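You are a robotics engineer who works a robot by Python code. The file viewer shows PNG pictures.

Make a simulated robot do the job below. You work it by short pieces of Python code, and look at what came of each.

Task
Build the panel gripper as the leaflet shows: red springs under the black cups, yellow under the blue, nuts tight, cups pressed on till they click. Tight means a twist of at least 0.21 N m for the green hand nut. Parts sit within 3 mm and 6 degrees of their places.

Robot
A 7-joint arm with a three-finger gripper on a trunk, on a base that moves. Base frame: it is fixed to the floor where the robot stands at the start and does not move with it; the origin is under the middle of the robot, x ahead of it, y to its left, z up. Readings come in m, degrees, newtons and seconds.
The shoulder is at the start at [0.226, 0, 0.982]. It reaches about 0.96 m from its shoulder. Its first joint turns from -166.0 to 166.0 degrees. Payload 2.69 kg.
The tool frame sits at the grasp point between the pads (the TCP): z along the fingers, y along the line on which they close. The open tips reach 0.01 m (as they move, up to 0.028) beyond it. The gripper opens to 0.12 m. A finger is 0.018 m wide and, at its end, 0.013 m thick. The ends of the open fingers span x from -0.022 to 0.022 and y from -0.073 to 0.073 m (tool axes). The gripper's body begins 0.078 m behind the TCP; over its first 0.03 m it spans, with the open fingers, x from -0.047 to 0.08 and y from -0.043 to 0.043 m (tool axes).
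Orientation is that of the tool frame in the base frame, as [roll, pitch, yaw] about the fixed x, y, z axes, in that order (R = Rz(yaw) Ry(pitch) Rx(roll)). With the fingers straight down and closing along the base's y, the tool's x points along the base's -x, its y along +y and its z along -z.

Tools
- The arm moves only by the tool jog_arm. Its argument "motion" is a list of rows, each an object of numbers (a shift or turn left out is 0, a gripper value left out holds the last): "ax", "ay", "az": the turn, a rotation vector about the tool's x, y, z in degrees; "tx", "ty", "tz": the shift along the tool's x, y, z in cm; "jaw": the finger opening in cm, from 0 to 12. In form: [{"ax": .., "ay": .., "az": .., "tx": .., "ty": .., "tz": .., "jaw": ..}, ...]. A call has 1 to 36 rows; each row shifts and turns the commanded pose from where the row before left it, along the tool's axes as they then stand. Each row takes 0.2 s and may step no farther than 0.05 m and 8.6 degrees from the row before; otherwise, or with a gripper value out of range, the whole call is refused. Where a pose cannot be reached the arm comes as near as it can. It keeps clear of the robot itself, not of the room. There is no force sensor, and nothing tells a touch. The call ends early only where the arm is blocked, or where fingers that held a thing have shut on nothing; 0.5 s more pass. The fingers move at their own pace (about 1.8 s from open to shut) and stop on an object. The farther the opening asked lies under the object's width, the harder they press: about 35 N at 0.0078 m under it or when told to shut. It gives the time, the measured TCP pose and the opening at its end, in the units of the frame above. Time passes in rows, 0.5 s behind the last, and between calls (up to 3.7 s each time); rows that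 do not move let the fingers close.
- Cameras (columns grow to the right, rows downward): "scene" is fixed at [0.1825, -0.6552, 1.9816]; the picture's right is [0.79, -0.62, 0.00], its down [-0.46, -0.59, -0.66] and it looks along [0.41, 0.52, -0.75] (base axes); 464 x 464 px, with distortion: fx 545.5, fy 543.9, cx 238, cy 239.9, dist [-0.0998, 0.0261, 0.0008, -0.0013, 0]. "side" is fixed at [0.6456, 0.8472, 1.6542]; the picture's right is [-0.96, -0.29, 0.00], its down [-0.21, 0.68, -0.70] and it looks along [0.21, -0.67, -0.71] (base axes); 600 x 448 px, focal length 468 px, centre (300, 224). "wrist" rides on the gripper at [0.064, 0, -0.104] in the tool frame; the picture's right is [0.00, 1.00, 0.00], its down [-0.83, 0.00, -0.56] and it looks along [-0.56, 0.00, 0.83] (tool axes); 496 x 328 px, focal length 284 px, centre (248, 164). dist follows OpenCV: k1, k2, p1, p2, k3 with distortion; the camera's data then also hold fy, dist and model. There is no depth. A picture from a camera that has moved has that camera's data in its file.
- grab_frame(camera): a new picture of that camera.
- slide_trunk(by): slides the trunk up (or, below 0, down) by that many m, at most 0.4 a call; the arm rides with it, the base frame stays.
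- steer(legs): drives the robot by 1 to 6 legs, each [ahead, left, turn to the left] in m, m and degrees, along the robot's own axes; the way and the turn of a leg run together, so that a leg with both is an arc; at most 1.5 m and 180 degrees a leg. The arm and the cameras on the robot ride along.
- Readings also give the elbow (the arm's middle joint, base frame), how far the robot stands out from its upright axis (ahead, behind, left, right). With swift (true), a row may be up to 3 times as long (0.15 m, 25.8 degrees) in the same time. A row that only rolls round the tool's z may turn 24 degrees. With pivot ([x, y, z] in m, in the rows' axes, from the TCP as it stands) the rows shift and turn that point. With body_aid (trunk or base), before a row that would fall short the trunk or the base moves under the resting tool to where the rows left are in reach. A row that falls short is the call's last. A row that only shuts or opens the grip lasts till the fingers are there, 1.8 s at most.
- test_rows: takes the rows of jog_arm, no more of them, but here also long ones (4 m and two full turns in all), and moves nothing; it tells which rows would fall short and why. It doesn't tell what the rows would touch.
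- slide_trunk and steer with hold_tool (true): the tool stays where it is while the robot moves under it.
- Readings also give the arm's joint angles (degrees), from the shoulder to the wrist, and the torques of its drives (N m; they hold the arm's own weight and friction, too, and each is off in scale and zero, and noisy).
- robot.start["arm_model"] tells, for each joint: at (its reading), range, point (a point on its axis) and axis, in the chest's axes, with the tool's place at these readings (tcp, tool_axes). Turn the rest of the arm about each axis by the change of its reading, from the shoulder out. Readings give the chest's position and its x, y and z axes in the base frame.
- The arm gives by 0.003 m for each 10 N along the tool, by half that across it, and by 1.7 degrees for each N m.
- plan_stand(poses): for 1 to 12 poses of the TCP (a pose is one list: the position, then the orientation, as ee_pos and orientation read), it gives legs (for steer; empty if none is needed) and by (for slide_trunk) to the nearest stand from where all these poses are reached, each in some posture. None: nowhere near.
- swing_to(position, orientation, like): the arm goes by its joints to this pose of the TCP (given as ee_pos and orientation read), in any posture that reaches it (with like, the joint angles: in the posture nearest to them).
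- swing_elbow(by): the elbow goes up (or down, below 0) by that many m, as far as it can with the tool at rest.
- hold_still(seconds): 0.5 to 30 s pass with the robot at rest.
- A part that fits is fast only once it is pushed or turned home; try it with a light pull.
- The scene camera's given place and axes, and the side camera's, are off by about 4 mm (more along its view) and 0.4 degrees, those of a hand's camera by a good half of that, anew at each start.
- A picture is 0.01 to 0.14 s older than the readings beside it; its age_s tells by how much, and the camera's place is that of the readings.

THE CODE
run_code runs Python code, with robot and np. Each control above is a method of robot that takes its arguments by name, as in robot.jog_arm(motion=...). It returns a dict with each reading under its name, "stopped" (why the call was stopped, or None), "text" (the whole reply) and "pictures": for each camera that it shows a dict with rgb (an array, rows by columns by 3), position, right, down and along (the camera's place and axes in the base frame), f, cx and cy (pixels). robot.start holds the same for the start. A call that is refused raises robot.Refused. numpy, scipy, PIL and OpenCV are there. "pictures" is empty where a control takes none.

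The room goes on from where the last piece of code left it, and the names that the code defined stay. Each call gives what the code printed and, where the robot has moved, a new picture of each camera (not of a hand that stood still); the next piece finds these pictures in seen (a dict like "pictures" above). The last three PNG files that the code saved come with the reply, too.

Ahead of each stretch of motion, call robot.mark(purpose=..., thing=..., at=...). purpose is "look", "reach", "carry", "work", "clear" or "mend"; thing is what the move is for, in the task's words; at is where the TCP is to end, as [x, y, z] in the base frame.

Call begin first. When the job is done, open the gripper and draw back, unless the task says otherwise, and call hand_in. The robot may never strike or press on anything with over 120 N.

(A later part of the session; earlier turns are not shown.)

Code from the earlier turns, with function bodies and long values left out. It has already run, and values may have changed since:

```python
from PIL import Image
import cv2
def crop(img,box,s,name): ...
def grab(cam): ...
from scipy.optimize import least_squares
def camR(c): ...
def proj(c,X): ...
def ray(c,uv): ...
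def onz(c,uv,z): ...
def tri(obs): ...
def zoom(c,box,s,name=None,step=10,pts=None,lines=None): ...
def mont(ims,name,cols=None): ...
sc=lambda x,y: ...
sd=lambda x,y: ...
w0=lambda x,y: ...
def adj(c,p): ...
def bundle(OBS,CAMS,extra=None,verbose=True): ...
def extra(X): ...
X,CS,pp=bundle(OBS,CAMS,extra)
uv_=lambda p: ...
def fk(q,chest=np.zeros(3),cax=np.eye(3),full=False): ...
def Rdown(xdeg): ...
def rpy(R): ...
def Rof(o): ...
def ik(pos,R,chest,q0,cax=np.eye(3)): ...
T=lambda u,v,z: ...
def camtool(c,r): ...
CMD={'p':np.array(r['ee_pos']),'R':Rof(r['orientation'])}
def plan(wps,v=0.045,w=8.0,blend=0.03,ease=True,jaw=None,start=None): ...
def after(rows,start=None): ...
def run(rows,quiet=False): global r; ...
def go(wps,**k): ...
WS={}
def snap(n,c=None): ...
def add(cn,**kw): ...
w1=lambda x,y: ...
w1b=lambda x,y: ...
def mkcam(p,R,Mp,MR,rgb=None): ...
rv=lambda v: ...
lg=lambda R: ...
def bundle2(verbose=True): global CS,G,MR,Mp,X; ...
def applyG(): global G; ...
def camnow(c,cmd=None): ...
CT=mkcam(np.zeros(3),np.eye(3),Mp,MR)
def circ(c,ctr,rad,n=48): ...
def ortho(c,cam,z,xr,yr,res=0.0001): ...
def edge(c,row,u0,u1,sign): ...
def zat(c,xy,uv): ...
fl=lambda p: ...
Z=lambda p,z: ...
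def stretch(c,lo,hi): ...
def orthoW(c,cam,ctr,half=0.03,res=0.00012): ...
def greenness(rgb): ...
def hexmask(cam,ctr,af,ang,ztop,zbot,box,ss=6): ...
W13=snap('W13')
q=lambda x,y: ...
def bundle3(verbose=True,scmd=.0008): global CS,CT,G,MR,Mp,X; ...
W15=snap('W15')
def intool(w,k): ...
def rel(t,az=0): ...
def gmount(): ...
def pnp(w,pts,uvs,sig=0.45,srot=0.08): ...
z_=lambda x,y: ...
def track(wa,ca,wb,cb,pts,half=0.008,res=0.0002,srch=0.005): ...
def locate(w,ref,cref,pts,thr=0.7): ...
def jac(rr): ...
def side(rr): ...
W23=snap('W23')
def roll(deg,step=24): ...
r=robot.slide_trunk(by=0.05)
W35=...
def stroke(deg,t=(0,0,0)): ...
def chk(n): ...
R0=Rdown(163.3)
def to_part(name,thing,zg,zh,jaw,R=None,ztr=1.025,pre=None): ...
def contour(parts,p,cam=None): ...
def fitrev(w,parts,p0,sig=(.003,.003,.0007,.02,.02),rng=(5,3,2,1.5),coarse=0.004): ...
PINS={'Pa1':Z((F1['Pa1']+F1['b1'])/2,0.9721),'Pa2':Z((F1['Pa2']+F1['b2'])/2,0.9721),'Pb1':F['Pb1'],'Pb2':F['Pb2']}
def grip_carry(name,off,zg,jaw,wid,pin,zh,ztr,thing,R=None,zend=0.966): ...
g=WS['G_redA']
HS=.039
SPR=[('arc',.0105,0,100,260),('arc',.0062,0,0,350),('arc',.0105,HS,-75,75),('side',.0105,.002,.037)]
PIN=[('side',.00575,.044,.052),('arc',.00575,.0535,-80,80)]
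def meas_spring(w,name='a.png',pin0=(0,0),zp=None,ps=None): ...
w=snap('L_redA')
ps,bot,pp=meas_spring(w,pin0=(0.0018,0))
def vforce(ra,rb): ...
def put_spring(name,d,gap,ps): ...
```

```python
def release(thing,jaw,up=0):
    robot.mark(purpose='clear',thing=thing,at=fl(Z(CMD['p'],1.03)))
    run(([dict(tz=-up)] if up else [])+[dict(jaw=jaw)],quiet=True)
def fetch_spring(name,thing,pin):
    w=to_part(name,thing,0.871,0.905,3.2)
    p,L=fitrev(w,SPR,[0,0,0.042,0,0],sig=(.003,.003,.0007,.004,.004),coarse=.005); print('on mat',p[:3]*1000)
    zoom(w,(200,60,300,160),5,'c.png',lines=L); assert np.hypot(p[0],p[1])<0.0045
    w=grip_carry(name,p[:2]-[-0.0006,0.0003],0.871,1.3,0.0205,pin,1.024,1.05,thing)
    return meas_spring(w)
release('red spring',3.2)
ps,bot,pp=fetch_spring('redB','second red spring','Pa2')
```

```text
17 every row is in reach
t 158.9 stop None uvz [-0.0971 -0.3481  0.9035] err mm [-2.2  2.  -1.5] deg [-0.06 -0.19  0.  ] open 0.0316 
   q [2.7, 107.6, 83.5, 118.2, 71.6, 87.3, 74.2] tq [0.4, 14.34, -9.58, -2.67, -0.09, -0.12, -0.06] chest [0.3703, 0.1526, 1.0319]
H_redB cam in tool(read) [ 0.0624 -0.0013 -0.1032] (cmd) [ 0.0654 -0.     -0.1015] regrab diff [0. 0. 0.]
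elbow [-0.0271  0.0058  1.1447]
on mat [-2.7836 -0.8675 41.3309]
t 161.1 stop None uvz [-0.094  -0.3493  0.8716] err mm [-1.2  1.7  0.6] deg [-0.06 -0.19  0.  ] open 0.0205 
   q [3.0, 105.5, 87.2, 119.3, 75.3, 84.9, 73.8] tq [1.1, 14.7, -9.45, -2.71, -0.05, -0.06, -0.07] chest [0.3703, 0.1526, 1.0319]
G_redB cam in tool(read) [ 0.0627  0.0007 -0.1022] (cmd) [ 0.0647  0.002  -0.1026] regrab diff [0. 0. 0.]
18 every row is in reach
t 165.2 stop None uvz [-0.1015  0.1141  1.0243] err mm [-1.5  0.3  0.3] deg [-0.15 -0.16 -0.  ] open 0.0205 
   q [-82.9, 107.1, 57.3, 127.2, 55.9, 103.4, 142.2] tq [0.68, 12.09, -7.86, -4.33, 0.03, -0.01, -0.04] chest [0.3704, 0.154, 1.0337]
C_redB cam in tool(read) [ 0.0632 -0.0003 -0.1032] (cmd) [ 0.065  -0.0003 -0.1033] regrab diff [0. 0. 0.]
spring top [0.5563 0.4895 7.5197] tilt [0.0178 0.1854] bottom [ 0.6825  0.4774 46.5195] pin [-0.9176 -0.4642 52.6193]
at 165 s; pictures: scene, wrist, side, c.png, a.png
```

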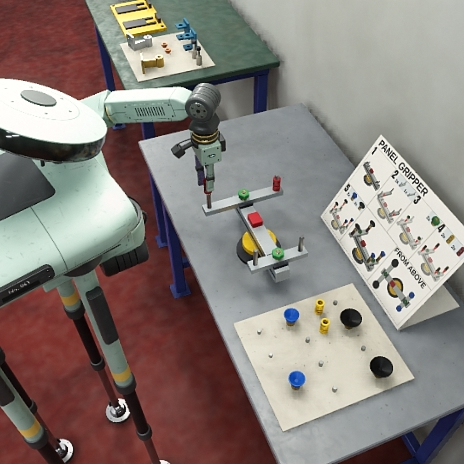

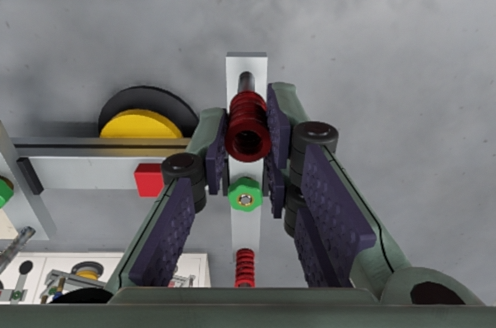

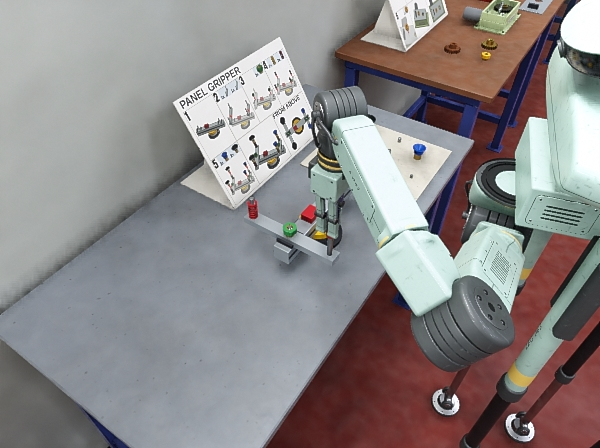

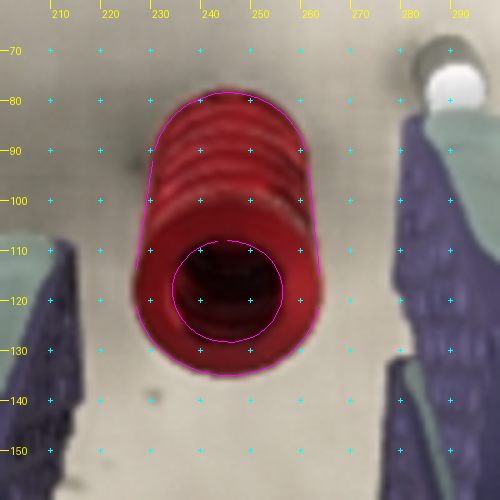

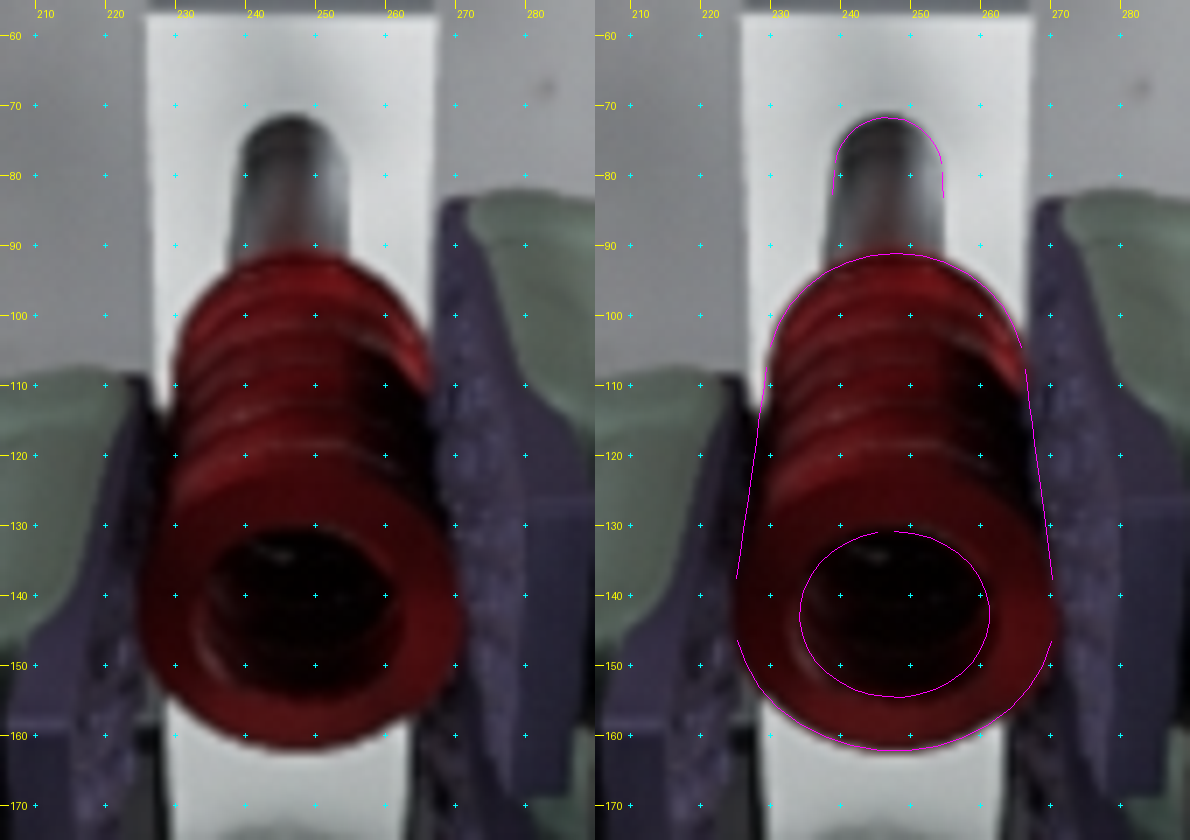

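```python
ok=put_spring('redB',(-1.5,-0.95),5.3,ps)
if ok and r['ee_pos'][2]-CMD['p'][2]<0.005:
    Image.open('a.png').resize((600,600)).save('b.png')
    release('second red spring',3.2)
    ps,bot,pp=fetch_spring('yelA','yellow spring','Pb1')
```

```text
t 166.3 stop None uvz [-0.1001  0.1127  1.0115] err mm [-1.6 -0.1  0.1] deg [-0.15 -0.16 -0.  ] open 0.0205 
   q [-82.8, 106.2, 58.7, 128.5, 57.2, 102.4, 141.7] tq [0.93, 11.89, -7.24, -4.36, -0.01, 0.0, 0.01] chest [0.3704, 0.154, 1.0336]
I_redB cam in tool(read) [ 0.0633 -0.0007 -0.1049] (cmd) [ 0.0652 -0.001  -0.1048] regrab diff [0. 0. 0.]
slip [ 0.1529 -0.0787 -0.0967] force [0.0572 0.0641 1.2598]
t 167.8 stop None uvz [-0.0988  0.1133  0.9654] err mm [-0.2  0.2  0.2] deg [-0.15 -0.16 -0.  ] open 0.0205 
   q [-83.4, 103.3, 64.4, 132.9, 62.6, 98.6, 141.0] tq [0.26, 11.94, -7.89, -4.21, 0.06, -0.05, 0.0] chest [0.3704, 0.154, 1.0339]
D_redB cam in tool(read) [ 0.0644 -0.001  -0.1041] (cmd) [ 0.0651 -0.0007 -0.1041] regrab diff [0. 0. 0.]
slip [ 0.1289 -0.0926  0.1122] force [-0.1902 -0.0798 -1.033 ]
15 every row is in reach
t 172.1 stop None uvz [ 0.0528 -0.2532  0.9039] err mm [-4.9 -1.6 -1.1] deg [-0.15 -0.16 -0.  ] open 0.0325 
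   q [-12.3, 107.3, 86.8, 106.2, 72.6, 88.1, 101.6] tq [0.73, 16.27, -9.97, -2.54, -0.01, -0.12, -0.04] chest [0.3702, 0.1548, 1.032]
H_yelA cam in tool(read) [ 0.0627  0.     -0.1036] (cmd) [ 0.0673 -0.0027 -0.1023] regrab diff [0. 0. 0.]
elbow [-0.0532  0.0961  1.1439]
on mat [-4.2305  2.3362 42.0512]
Traceback (most recent call last):
  File "code62", line 6, in <module>
    ps,bot,pp=fetch_spring('yelA','yellow spring','Pb1')
              ~~~~~~~~~~~~^^^^^^^^^^^^^^^^^^^^^^^^^^^^^^
  File "code61", line 8, in fetch_spring
    zoom(w,(200,60,300,160),5,'c.png',lines=L); assert np.hypot(p[0],p[1])<0.0045
                                                       ^^^^^^^^^^^^^^^^^^^^^^^^^^
AssertionError
at 172 s; pictures: scene, wrist, side, a.png, b.png, c.png
```

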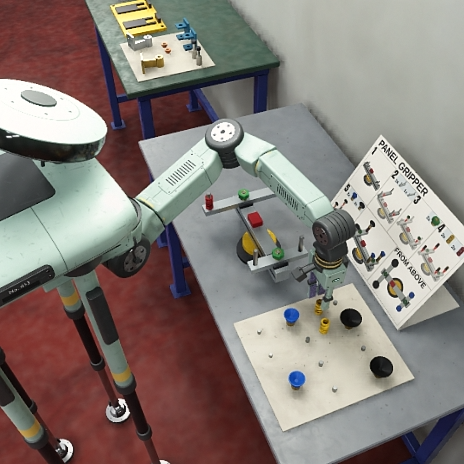

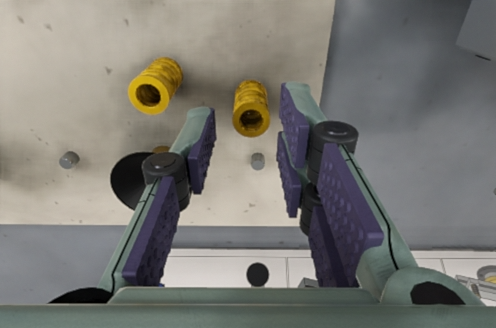

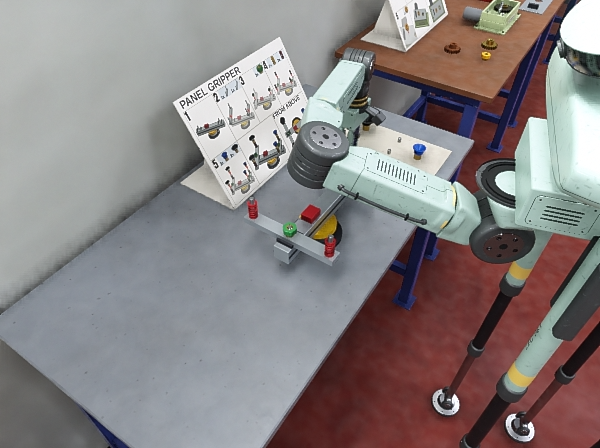

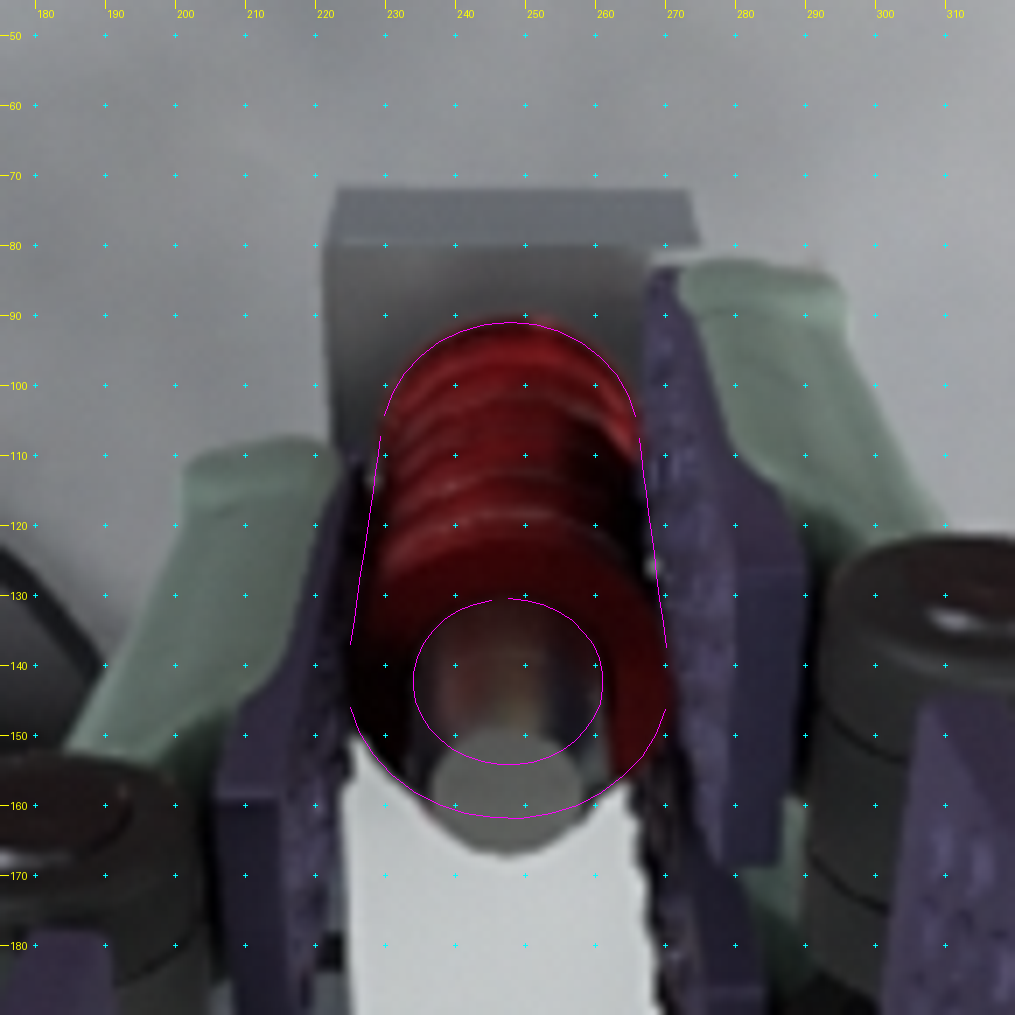

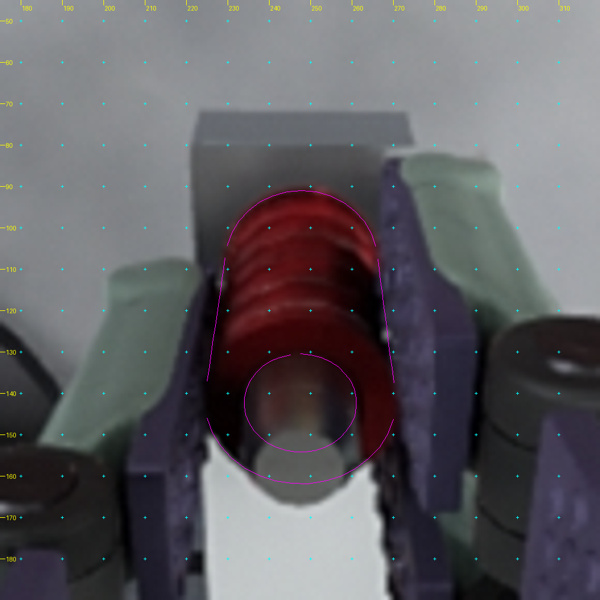

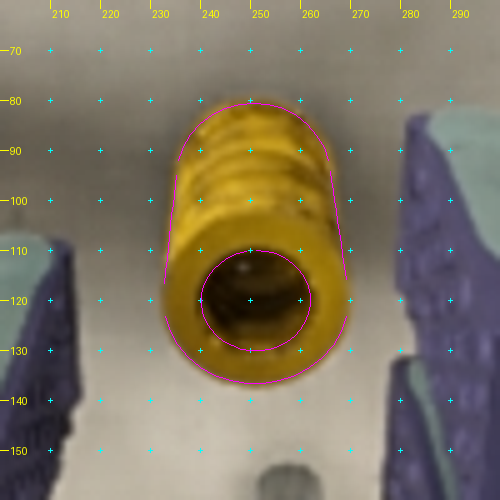

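```python
def grip_carry(name,off,zg,jaw,wid,pin,zh,ztr,thing,R=None,zend=0.966):
    R=R0 if R is None else R
    e0=np.array(r['ee_pos'])-CMD['p']
    g=Z(rel([off[0]*1000,off[1]*1000,0])[0],zg)
    run(plan([(g,CMD['R'])],v=0.017)+[dict(jaw=jaw)]); snap('G_'+name)
    e=(e0+np.array(r['ee_pos'])-CMD['p'])/2; CMD['p']=CMD['p']+Z(e,0)*0.6; g=CMD['p']
    h=Z(PINS[pin],zh); dirn=Z(h-g,0); dirn/=np.linalg.norm(dirn)
    rows=plan([(Z(g,zg+0.03),CMD['R'],0.02),(Z(g,ztr)+0.015*dirn,CMD['R']),(Z(h,ztr+0.003),R),(h,R,0.012)],blend=0.03)
    tt=robot.test_rows(motion=rows+[dict(tz=(zh-zend)*100)])['text']; print(len(rows),tt); assert 'every row' in tt and abs(r['opening']-wid)<0.0035
    robot.mark(purpose='carry',thing=thing,at=fl(Z(h,zend)))
    run(rows); return snap('C_'+name)
w=grip_carry('yelA',np.array([-0.0040,0.0019]),0.871,1.3,0.0205,'Pb1',1.024,1.05,'yellow spring')
ps,bot,pp=meas_spring(w)
```

```text
t 174.1 stop None uvz [ 0.0596 -0.2486  0.8713] err mm [-1.5  0.2  0.3] deg [-0.06 -0.19  0.  ] open 0.021 
   q [-12.3, 104.9, 90.0, 106.7, 75.8, 85.7, 101.8] tq [0.55, 16.59, -9.47, -1.73, -0.04, -0.06, 0.03] chest [0.3703, 0.1548, 1.032]
G_yelA cam in tool(read) [ 0.0637 -0.0015 -0.1035] (cmd) [ 0.0656 -0.0017 -0.1036] regrab diff [0. 0. 0.]
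11 every row is in reach
t 176.7 stop None uvz [ 0.0623 -0.115   1.0249] err mm [1.8 1.8 0.9] deg [ 0.  -0.   0.1] open 0.021 
   q [-31.5, 111.2, 71.3, 104.6, 64.3, 101.4, 116.4] tq [0.72, 14.73, -9.2, -3.39, 0.0, -0.14, -0.09] chest [0.3703, 0.1548, 1.0325]
C_yelA cam in tool(read) [ 0.0629  0.0005 -0.103 ] (cmd) [ 0.0616  0.0026 -0.1039] regrab diff [0. 0. 0.]
spring top [1.9559 0.365  7.5032] tilt [-0.202  -0.5224] bottom [ 1.6003  0.5025 46.5014] pin [ 0.7778 -3.1233 52.8645]
at 177 s; pictures: scene, wrist, side, a.png
```

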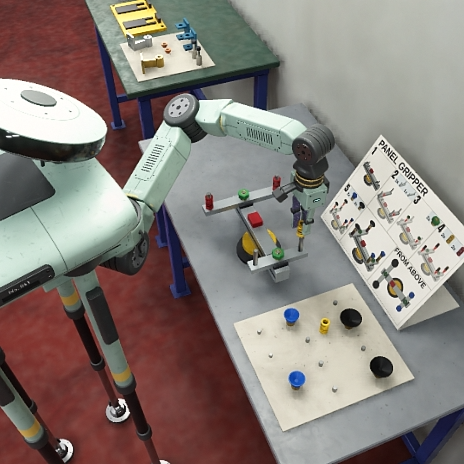

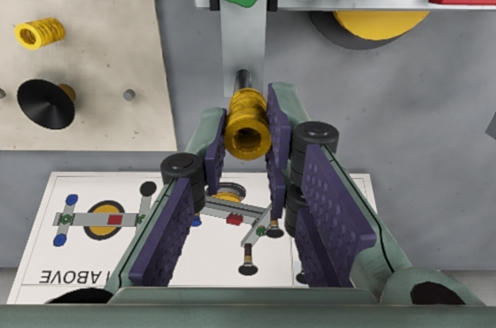

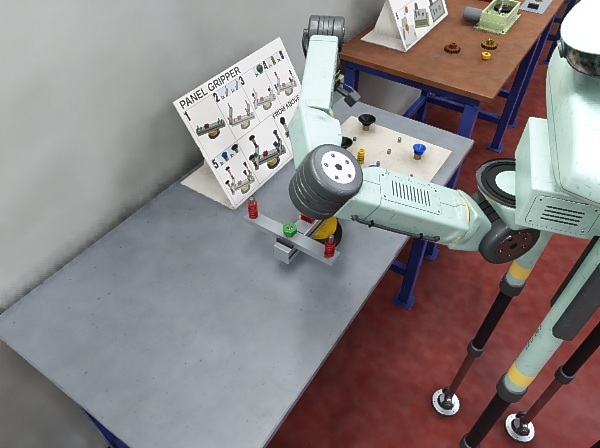

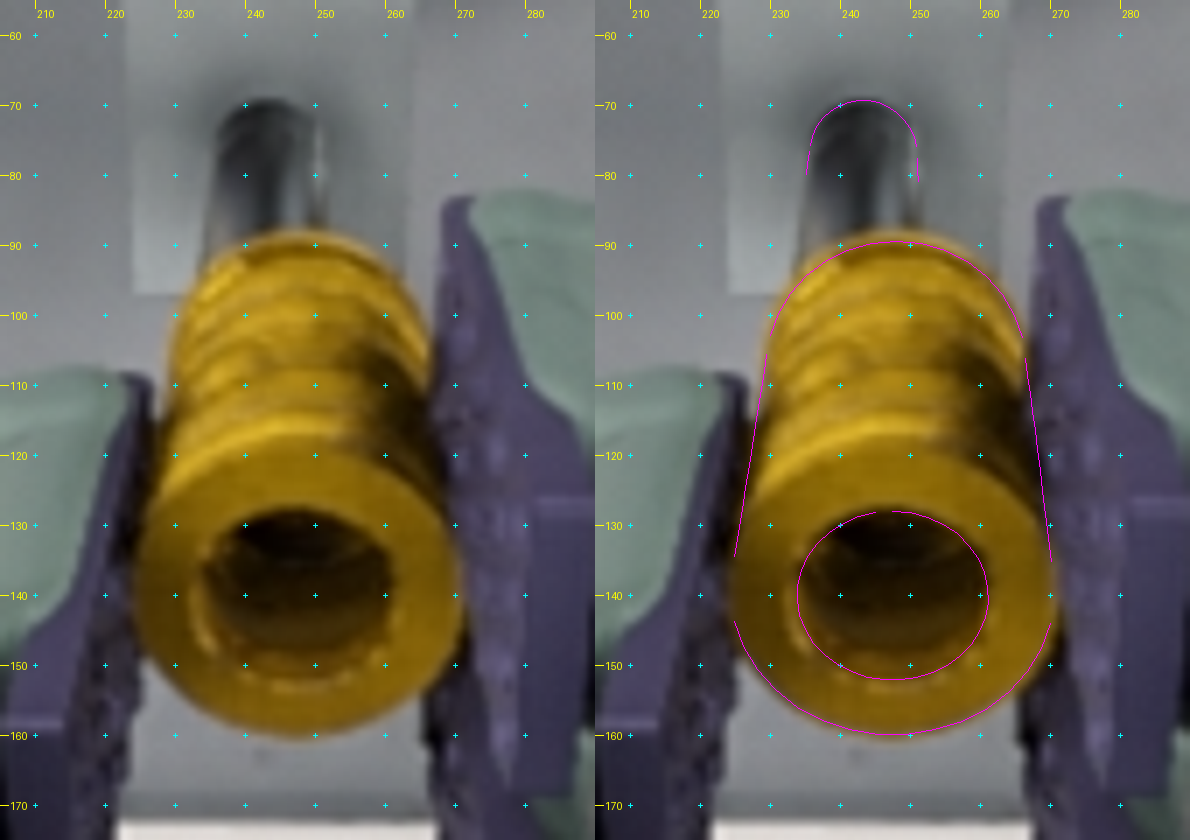

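```python
def finish_spring(name,d,gap,xb):
    if np.hypot(*d)>2.0:
        run([dict(tx=d[0]/10,ty=d[1]/10,tz=0.15),dict(tz=0.15)]); gap-=3; w=snap('L_'+name)
        ps_,bot,pp=meas_spring(w,'b.png',pin0=(xb/1000,0)); d=(pp[0]*1000-xb,(pp[1]-bot[1])*1000); print('rest',d)
        if np.hypot(*d)>2.2: return False
    return put_spring(name,(float(d[0]),float(d[1])),gap,ps)
ok=finish_spring('yelA',(-1.3,-3.4),5.6,2.0)
```

```text
t 177.4 stop None uvz [ 0.0623 -0.1195  1.0208] err mm [ 0.3  1.2 -0.2] deg [-0.03 -0.1   0.1 ] open 0.021 
   q [-31.1, 111.8, 72.2, 104.6, 64.1, 100.4, 116.4] tq [0.36, 14.59, -9.51, -3.35, 0.02, -0.16, -0.02] chest [0.3703, 0.1548, 1.0323]
L_yelA cam in tool(read) [ 0.0617 -0.0004 -0.1035] (cmd) [ 0.0619  0.0007 -0.1032] regrab diff [0. 0. 0.]
spring top [2.0046 0.4352 7.3977] tilt [ 0.0135 -0.5692] bottom [ 1.6172  0.426  46.3958] pin [ 2.226   2.2264 49.4223]
rest (np.float64(0.22600856194125063), np.float64(1.8003791470223511))
t 178.5 stop None uvz [ 0.0623 -0.1184  1.0128] err mm [0.3 0.5 1.7] deg [-0.18 -0.26  0.1 ] open 0.021 
   q [-31.6, 111.1, 72.7, 105.9, 64.9, 99.5, 116.0] tq [0.83, 14.43, -8.58, -2.87, -0.58, 0.32, -0.06] chest [0.3705, 0.1547, 1.0323]
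I_yelA cam in tool(read) [ 0.0623  0.0003 -0.103 ] (cmd) [ 0.0627  0.0009 -0.1044] regrab diff [0. 0. 0.]
slip [ 1.1285 -0.014  -1.5771] force [ 2.4523 -1.3074  1.2612]
NOT IN
at 179 s; pictures: scene, wrist, side, b.png
```

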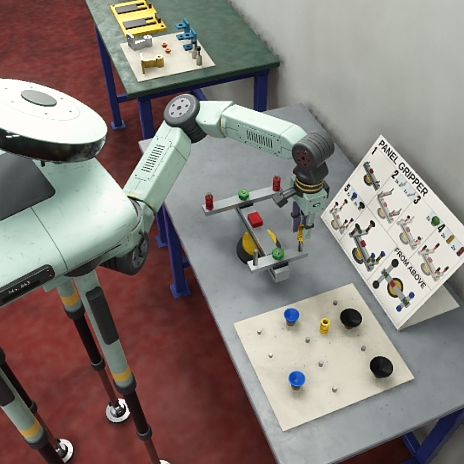

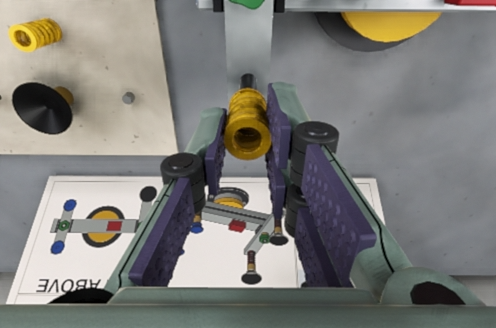

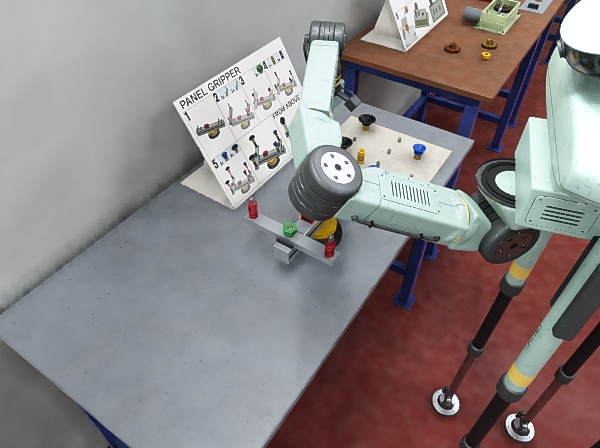

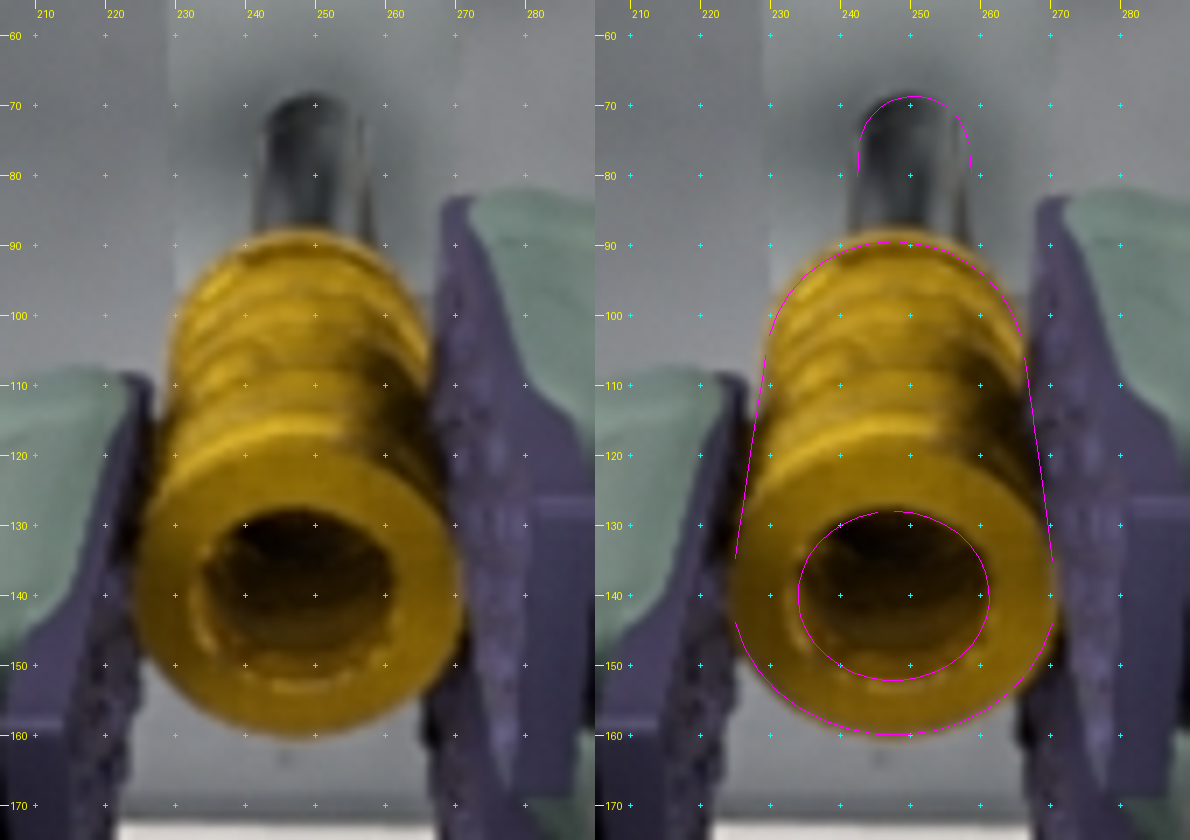

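```python
def shift(wa,wb,box):
    A=wa['rgb'][box[1]:box[3],box[0]:box[2]].astype(np.float32); B=wb['rgb'][box[1]-8:box[3]+8,box[0]-8:box[2]+8].astype(np.float32)
    m=cv2.matchTemplate(cv2.resize(B,None,fx=5,fy=5,interpolation=cv2.INTER_CUBIC),cv2.resize(A,None,fx=5,fy=5,interpolation=cv2.INTER_CUBIC),cv2.TM_CCOEFF_NORMED); _,mx,_,l=cv2.minMaxLoc(m); return np.array(l)/5-8,round(mx,2)
print(shift(WS['L_yelA'],WS['I_yelA'],(232,92,264,160)),side(r))
mont([zoom(WS[n],(205,55,290,175),7) for n in ('L_yelA','I_yelA')],'a.png')
```

```text
(array([ 0. , -0.2]), 0.99) [-2.4644 -0.4329]
at 179 s; pictures: a.png
```

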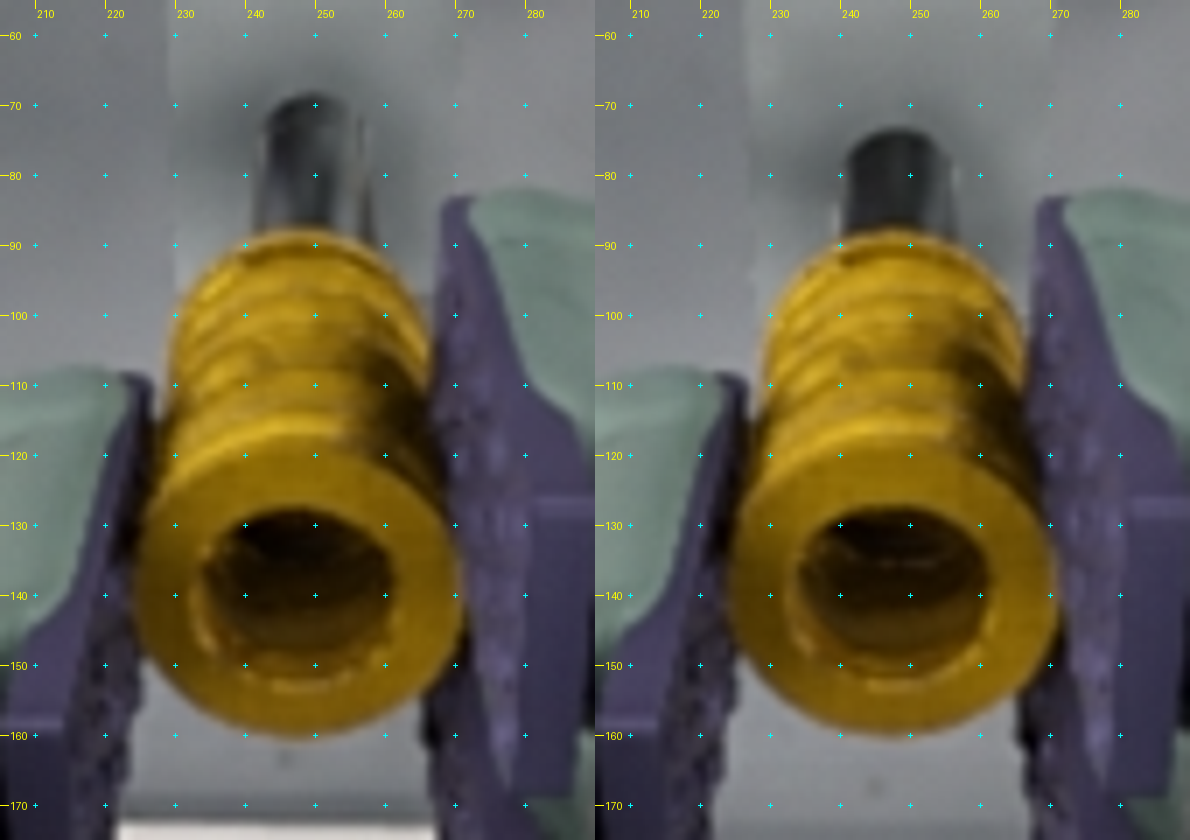

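```python
def slide_down(name):
    c=np.clip(side(r)*0.02,-.07,.07); ra=r
    run([dict(tx=float(c[0]),ty=float(c[1]),tz=0.7),dict(tz=1.1),dict(tz=1.1),dict(tz=0.9),dict(tz=0.55),dict(tz=0.27)]); w=snap('D_'+name)
    s=shift(WS['I_'+name],w,(232,92,264,124)); print('slip',s,'force',vforce(ra,r))
    zoom(w,(175,45,320,190),4.5,'b.png'); return r['ee_pos'][2]-CMD['p'][2]<0.005 and abs(s[0][1])<2
def put_spring(name,d,gap,ps):
    ra=r
    run([dict(tx=d[0]/10,ty=d[1]/10,tz=0.03),dict(tz=gap/10),dict(tz=0.3),dict(tz=0.4)]); w=snap('I_'+name)
    s=shift(WS['C_'+name],w,(232,92,264,160)); fz=vforce(ra,r); print('slip',s,'force',fz)
    if fz[2]>9 or abs(s[0][1])>1.5 or r['ee_pos'][2]-CMD['p'][2]>0.0045: print('NOT IN'); return False
    return slide_down(name)
def fetch_spring(name,thing,pin):
    w=to_part(name,thing,0.871,0.905,3.2)
    p,L=fitrev(w,SPR,[0,0,0.042,0,0],sig=(.003,.003,.0007,.004,.004),coarse=.006); print('on mat',p[:3]*1000)
    zoom(w,(200,60,300,160),5,'c.png',lines=L); assert np.hypot(p[0],p[1])<0.006
    w=grip_carry(name,(p[:2]-[-0.0006,0.0003])*0.75,0.871,1.3,0.0205,pin,1.024,1.05,thing)
    return meas_spring(w)
if slide_down('yelA'):
    release('yellow spring',3.2)
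    ps,bot,pp=fetch_spring('yelB','second yellow spring','Pb2')
```

```text
t 180.0 stop None uvz [ 0.0625 -0.1177  0.965 ] err mm [0.2 1.3 0.1] deg [-0.03 -0.1   0.1 ] open 0.021 
   q [-31.9, 107.8, 76.6, 109.6, 68.8, 96.0, 114.8] tq [0.18, 14.87, -9.23, -2.66, -0.02, 0.02, -0.05] chest [0.3702, 0.1548, 1.0324]
D_yelA cam in tool(read) [ 0.0622  0.0007 -0.1037] (cmd) [ 0.0626  0.0019 -0.1037] regrab diff [0. 0. 0.]
slip (array([-0.2,  0.4]), 0.92) force [-1.9938  0.7051 -0.4114]
10 every row is in reach
t 183.4 stop None uvz [ 0.0428 -0.3016  0.9047] err mm [ 1.   3.2 -0.3] deg [-0.03 -0.1   0.1 ] open 0.032 
   q [-4.8, 105.3, 86.2, 103.1, 74.3, 90.1, 96.9] tq [0.19, 17.3, -10.01, -2.14, -0.13, -0.1, 0.03] chest [0.3705, 0.1533, 1.0313]
H_yelB cam in tool(read) [ 0.0637  0.0001 -0.1046] (cmd) [ 0.0639  0.0033 -0.1042] regrab diff [0. 0. 0.]
elbow [-0.0339  0.0549  1.1325]
on mat [-1.118  -4.327  41.9272]
t 185.6 stop None uvz [ 0.0428 -0.307   0.8686] err mm [ 0.1  1.4 -2.4] deg [-0.  0.  0.] open 0.0204 
   q [-3.7, 102.9, 89.5, 103.6, 77.4, 87.5, 96.1] tq [0.74, 17.01, -9.92, -2.04, -0.04, -0.02, -0.06] chest [0.3706, 0.1533, 1.0313]
G_yelB cam in tool(read) [ 0.0627 -0.0002 -0.1028] (cmd) [ 0.063   0.0011 -0.1004] regrab diff [0. 0. 0.]
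13 every row is in reach
t 188.7 stop None uvz [-0.0608 -0.118   1.0232] err mm [ 0.6 -1.3 -0.8] deg [-0.  0. -0.] open 0.0204 
   q [-37.7, 107.0, 58.7, 125.2, 57.3, 103.8, 99.5] tq [0.33, 12.19, -7.39, -4.06, 0.06, -0.17, -0.08] chest [0.3701, 0.1532, 1.0319]
C_yelB cam in tool(read) [ 0.0617  0.0015 -0.1037] (cmd) [ 0.0607  0.0004 -0.1029] regrab diff [0. 0. 0.]
spring top [0.1524 0.7039 5.2842] tilt [ 0.1411 -0.191 ] bottom [ 0.0223  0.6079 44.2839] pin [ 2.675   0.1699 52.1838]
at 189 s; pictures: scene, wrist, side, b.png, c.png, a.png
```

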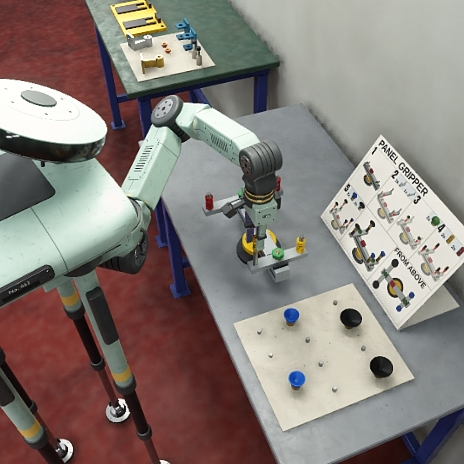

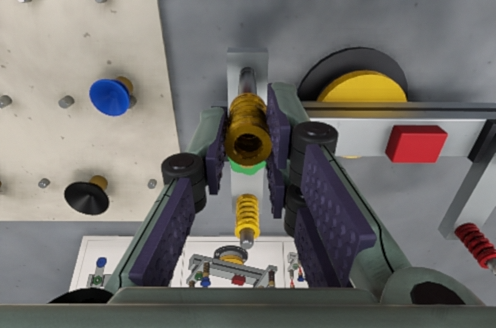

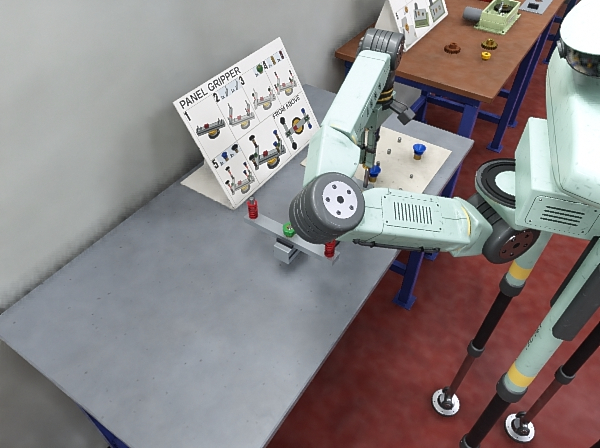

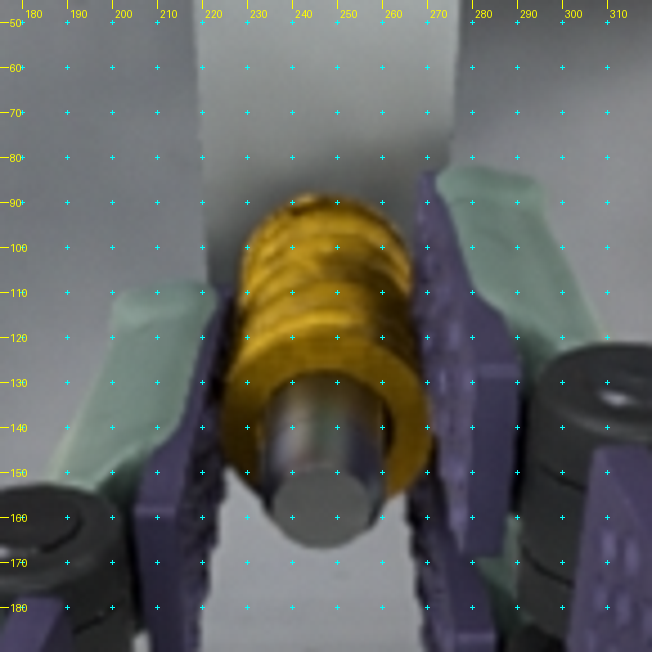

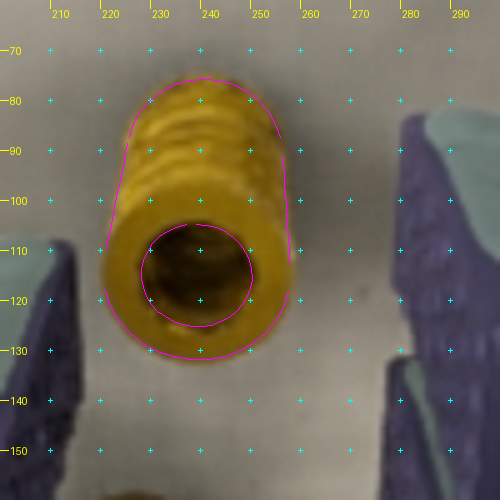

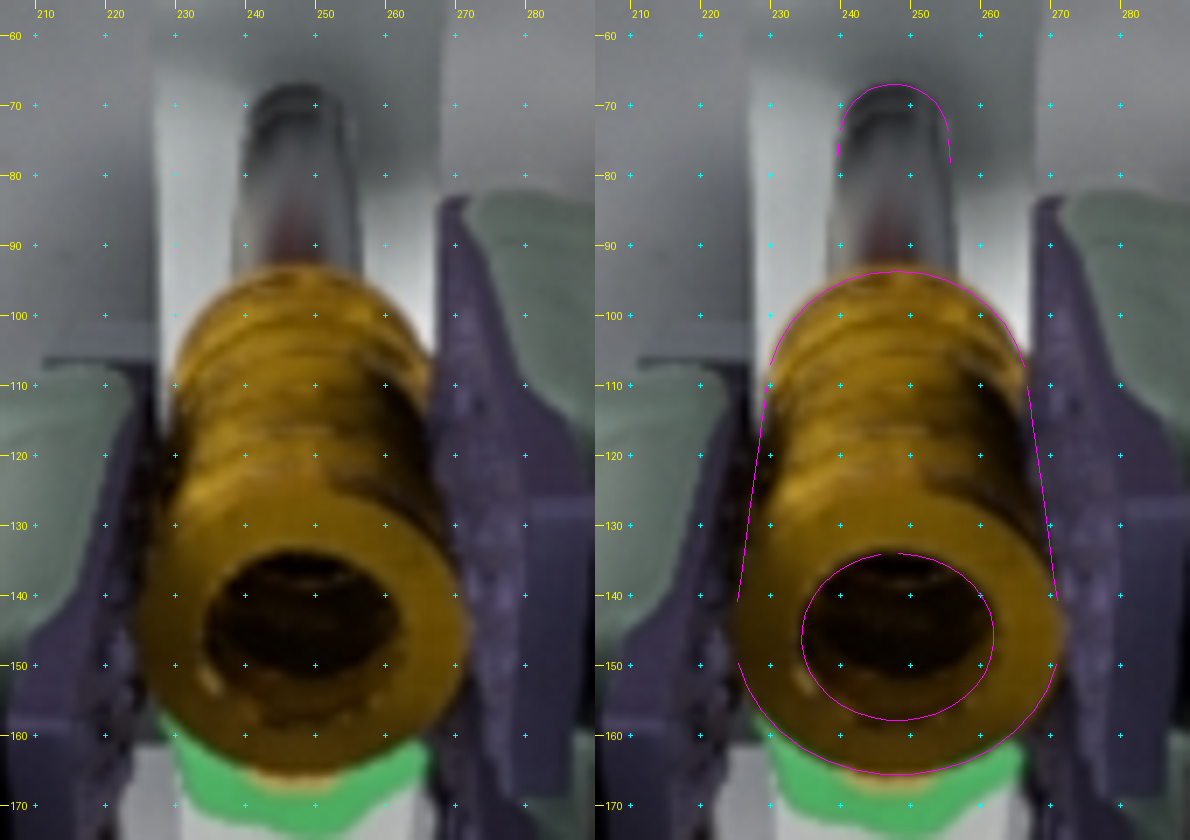

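```python
ok=finish_spring('yelB',(2.2,-0.4),6.5,0.2); print(ok)
ims=[zoom(W23,(12,215,72,275),8),zoom(W23,(200,235,260,295),8),zoom(W35,(390,120,480,200),5.3),zoom(WS['W28_4'],(98,140,158,200),8),zoom(W13,(15,90,85,160),6.8),zoom(W15,(392,200,482,290),5.3)]
mont(ims,'a.png',3)
```

```text
t 189.4 stop None uvz [-0.0622 -0.118   1.02  ] err mm [ 1.6 -1.2 -1. ] deg [-0.  0. -0.] open 0.0204 
   q [-37.7, 106.8, 58.9, 125.8, 57.4, 103.5, 99.0] tq [1.32, 12.28, -7.56, -4.05, 0.07, -0.11, -0.09] chest [0.3702, 0.1532, 1.0319]
L_yelB cam in tool(read) [ 0.0625 -0.0015 -0.1033] (cmd) [ 0.0607 -0.0022 -0.1023] regrab diff [0. 0. 0.]
spring top [0.053  0.6352 5.4775] tilt [ 0.1786 -0.2009] bottom [-0.0837  0.5136 44.4771] pin [ 0.4328  0.6632 49.1011]
rest (np.float64(0.2328290677812705), np.float64(0.1496613807369997))
t 190.7 stop None uvz [-0.0627 -0.1194  1.0099] err mm [ 0.8 -2.6 -0.3] deg [ 0.07 -0.12  0.  ] open 0.0204 
   q [-37.8, 106.1, 59.9, 127.0, 58.5, 102.7, 98.6] tq [0.75, 12.13, -7.63, -4.22, -0.01, -0.27, 0.04] chest [0.3701, 0.1532, 1.0319]
I_yelB cam in tool(read) [ 0.0631  0.0009 -0.103 ] (cmd) [ 0.0617 -0.0015 -0.1026] regrab diff [0. 0. 0.]
slip (array([0.2, 0. ]), 0.97) force [ 0.2476  0.4064 -0.3343]
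t 192.3 stop None uvz [-0.0638 -0.1175  0.9657] err mm [ 0.4 -0.5  1.7] deg [-0.03 -0.1   0.  ] open 0.0204 
   q [-38.6, 102.7, 64.9, 131.5, 63.7, 99.4, 97.8] tq [0.78, 12.73, -6.94, -2.72, -0.46, 0.39, -0.04] chest [0.3702, 0.153, 1.0319]
D_yelB cam in tool(read) [ 0.0626  0.0006 -0.1031] (cmd) [ 0.0623  0.0002 -0.1047] regrab diff [0. 0. 0.]
slip (array([0.2, 0. ]), 0.74) force [ 1.5354 -2.6781  1.8165]
True
at 192 s; pictures: scene, wrist, side, b.png, a.png
```

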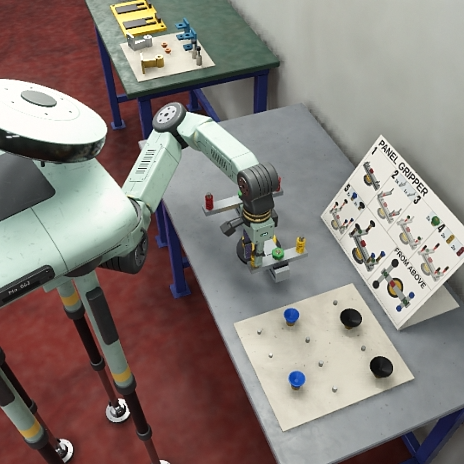

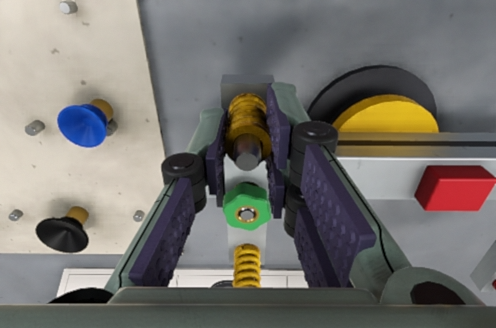

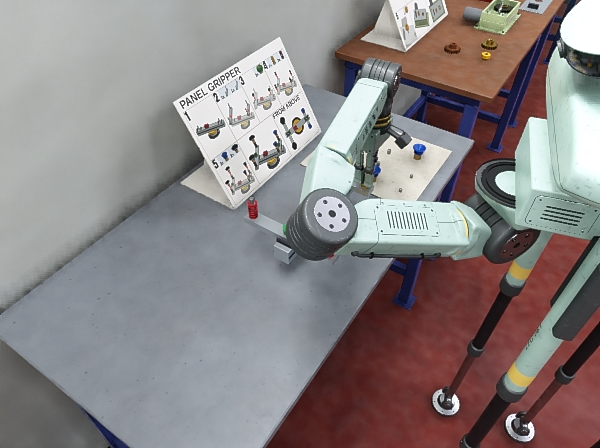

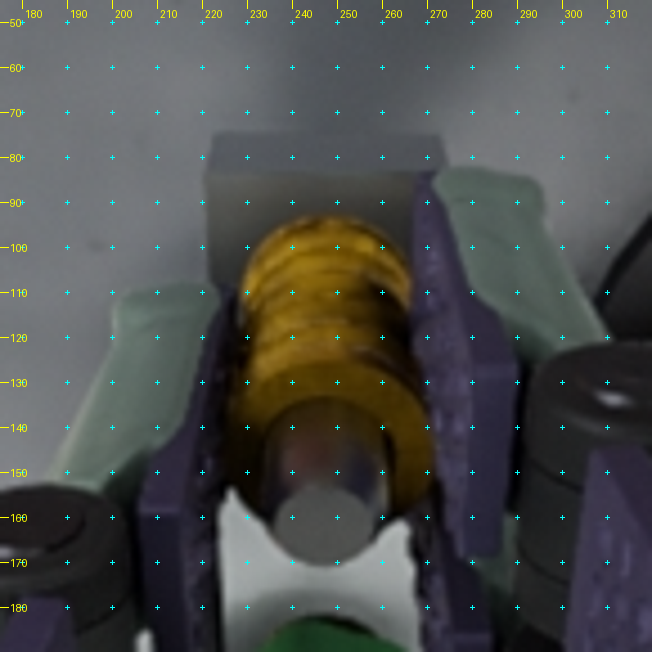

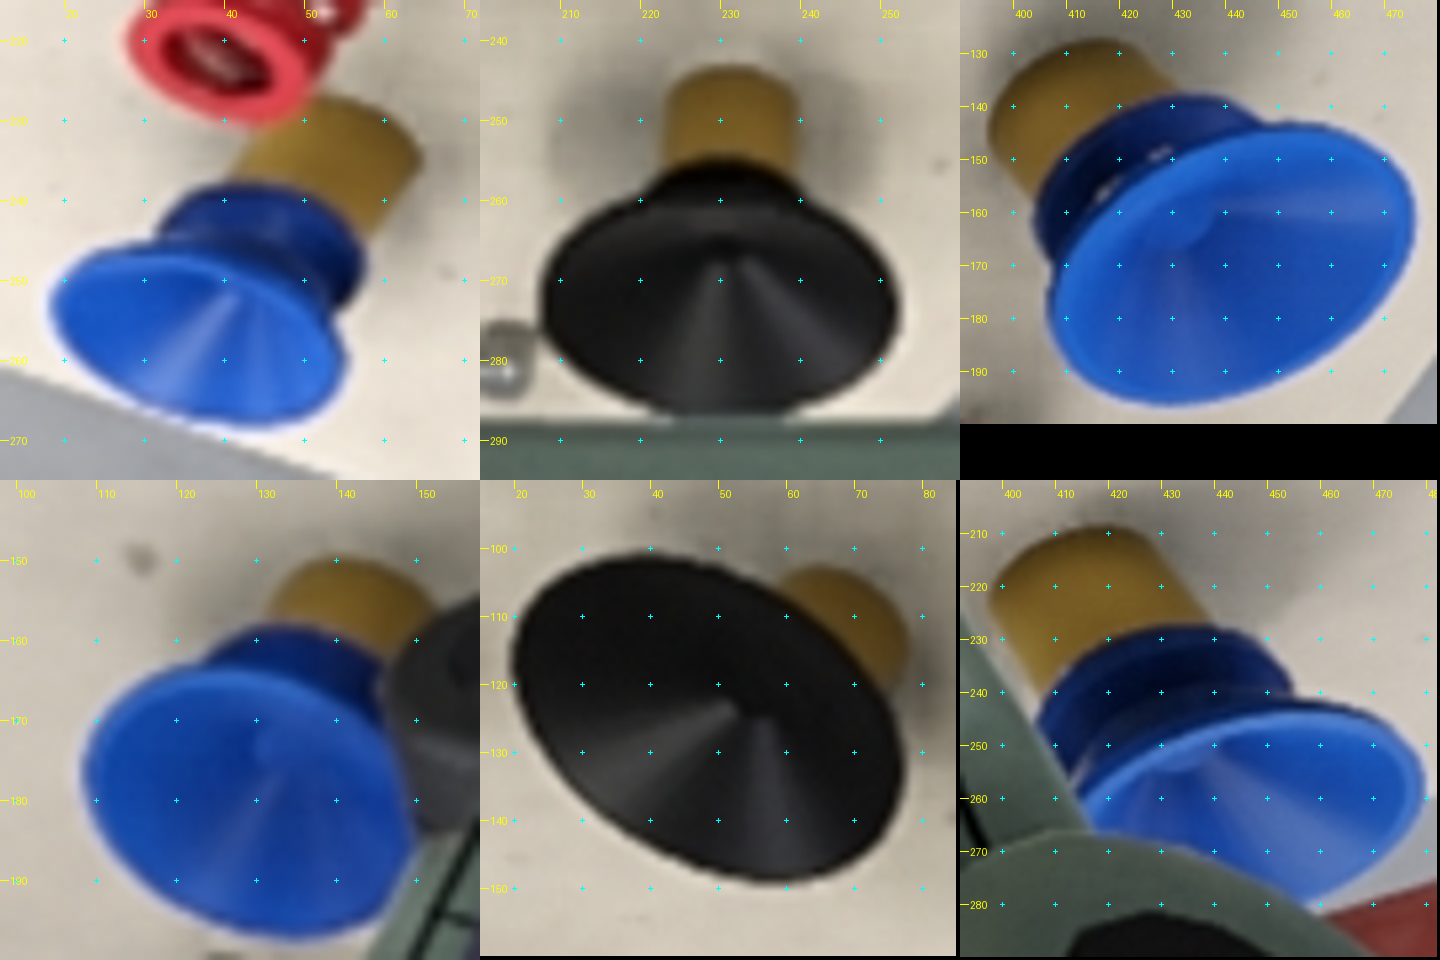

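```python
def ellfit(c,pts,z):
    P_=np.array([onz(c,p,z)[:2] for p in pts]); s=least_squares(lambda a:np.linalg.norm(P_-a[:2],axis=1)-a[2],np.r_[P_.mean(0),.01]); return s.x,(s.fun*1000).round(2)
f=lambda x,y:(15+(x-480)/6.8,90+(y-480)/6.8)
print('black rim',ellfit(CS['W13'],[f(509,660),f(650,551),f(800,592),f(906,765),f(775,884),f(590,800)],0.860),X['blackA'])
print('black foot',ellfit(CS['W13'],[f(780,580),f(822,565),f(880,592),f(910,648),f(900,683)],0.8233))
f=lambda x,y:(392+(x-960)/5.3,200+(y-480)/5.3)
print('blue foot',ellfit(CS['W15'],[f(988,598),f(1010,560),f(1050,535),f(1100,523),f(1140,540)],0.8233),X['blueB'])
print('blue rim',ellfit(CS['W15'],[f(1080,800),f(1180,735),f(1320,708),f(1400,728),f(1427,785),f(1385,855),f(1310,900)],0.860))
release('second yellow spring',3.2)
w=to_part('blueA','blue cup',0.874,0.902,4.8,ztr=1.02)
zt=0.042
zoom(w,(190,50,310,170),8,'c.png',lines=[circ(CT,[0,0,zt],0.0175),circ(CT,[0,0,zt+.037],0.0095)])
```

```text
black rim (array([ 0.8499, -0.2535,  0.0275]), array([ 0.32, -0.91,  1.17, -0.67,  0.31, -0.21])) [ 0.85   -0.254   0.8602]
black foot (array([ 0.851 , -0.2553,  0.0112]), array([-0.2 ,  0.26,  0.01, -0.3 ,  0.23]))
blue foot (array([ 0.6368, -0.2909,  0.0102]), array([ 0.14, -0.18, -0.15,  0.39, -0.19])) [ 0.6375 -0.2912  0.8606]
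blue rim (array([ 0.6354, -0.2911,  0.0193]), array([ 0.11, -0.18,  0.  ,  0.18, -0.14,  0.05, -0.03]))
9 every row is in reach
t 195.2 stop None uvz [-0.0229 -0.2556  0.9024] err mm [-0.5 -2.   0.4] deg [-0.03 -0.1   0.  ] open 0.0485 
   q [-14.2, 106.2, 82.5, 119.1, 72.3, 88.4, 90.0] tq [0.28, 13.89, -9.32, -2.78, -0.11, 0.06, 0.02] chest [0.3694, 0.1538, 1.0327]
H_blueA cam in tool(read) [ 0.0621  0.0019 -0.1047] (cmd) [ 0.0622 -0.0002 -0.105 ] regrab diff [0. 0. 0.]
elbow [-0.0553  0.1067  1.1371]
at 195 s; pictures: scene, wrist, side, c.png
```

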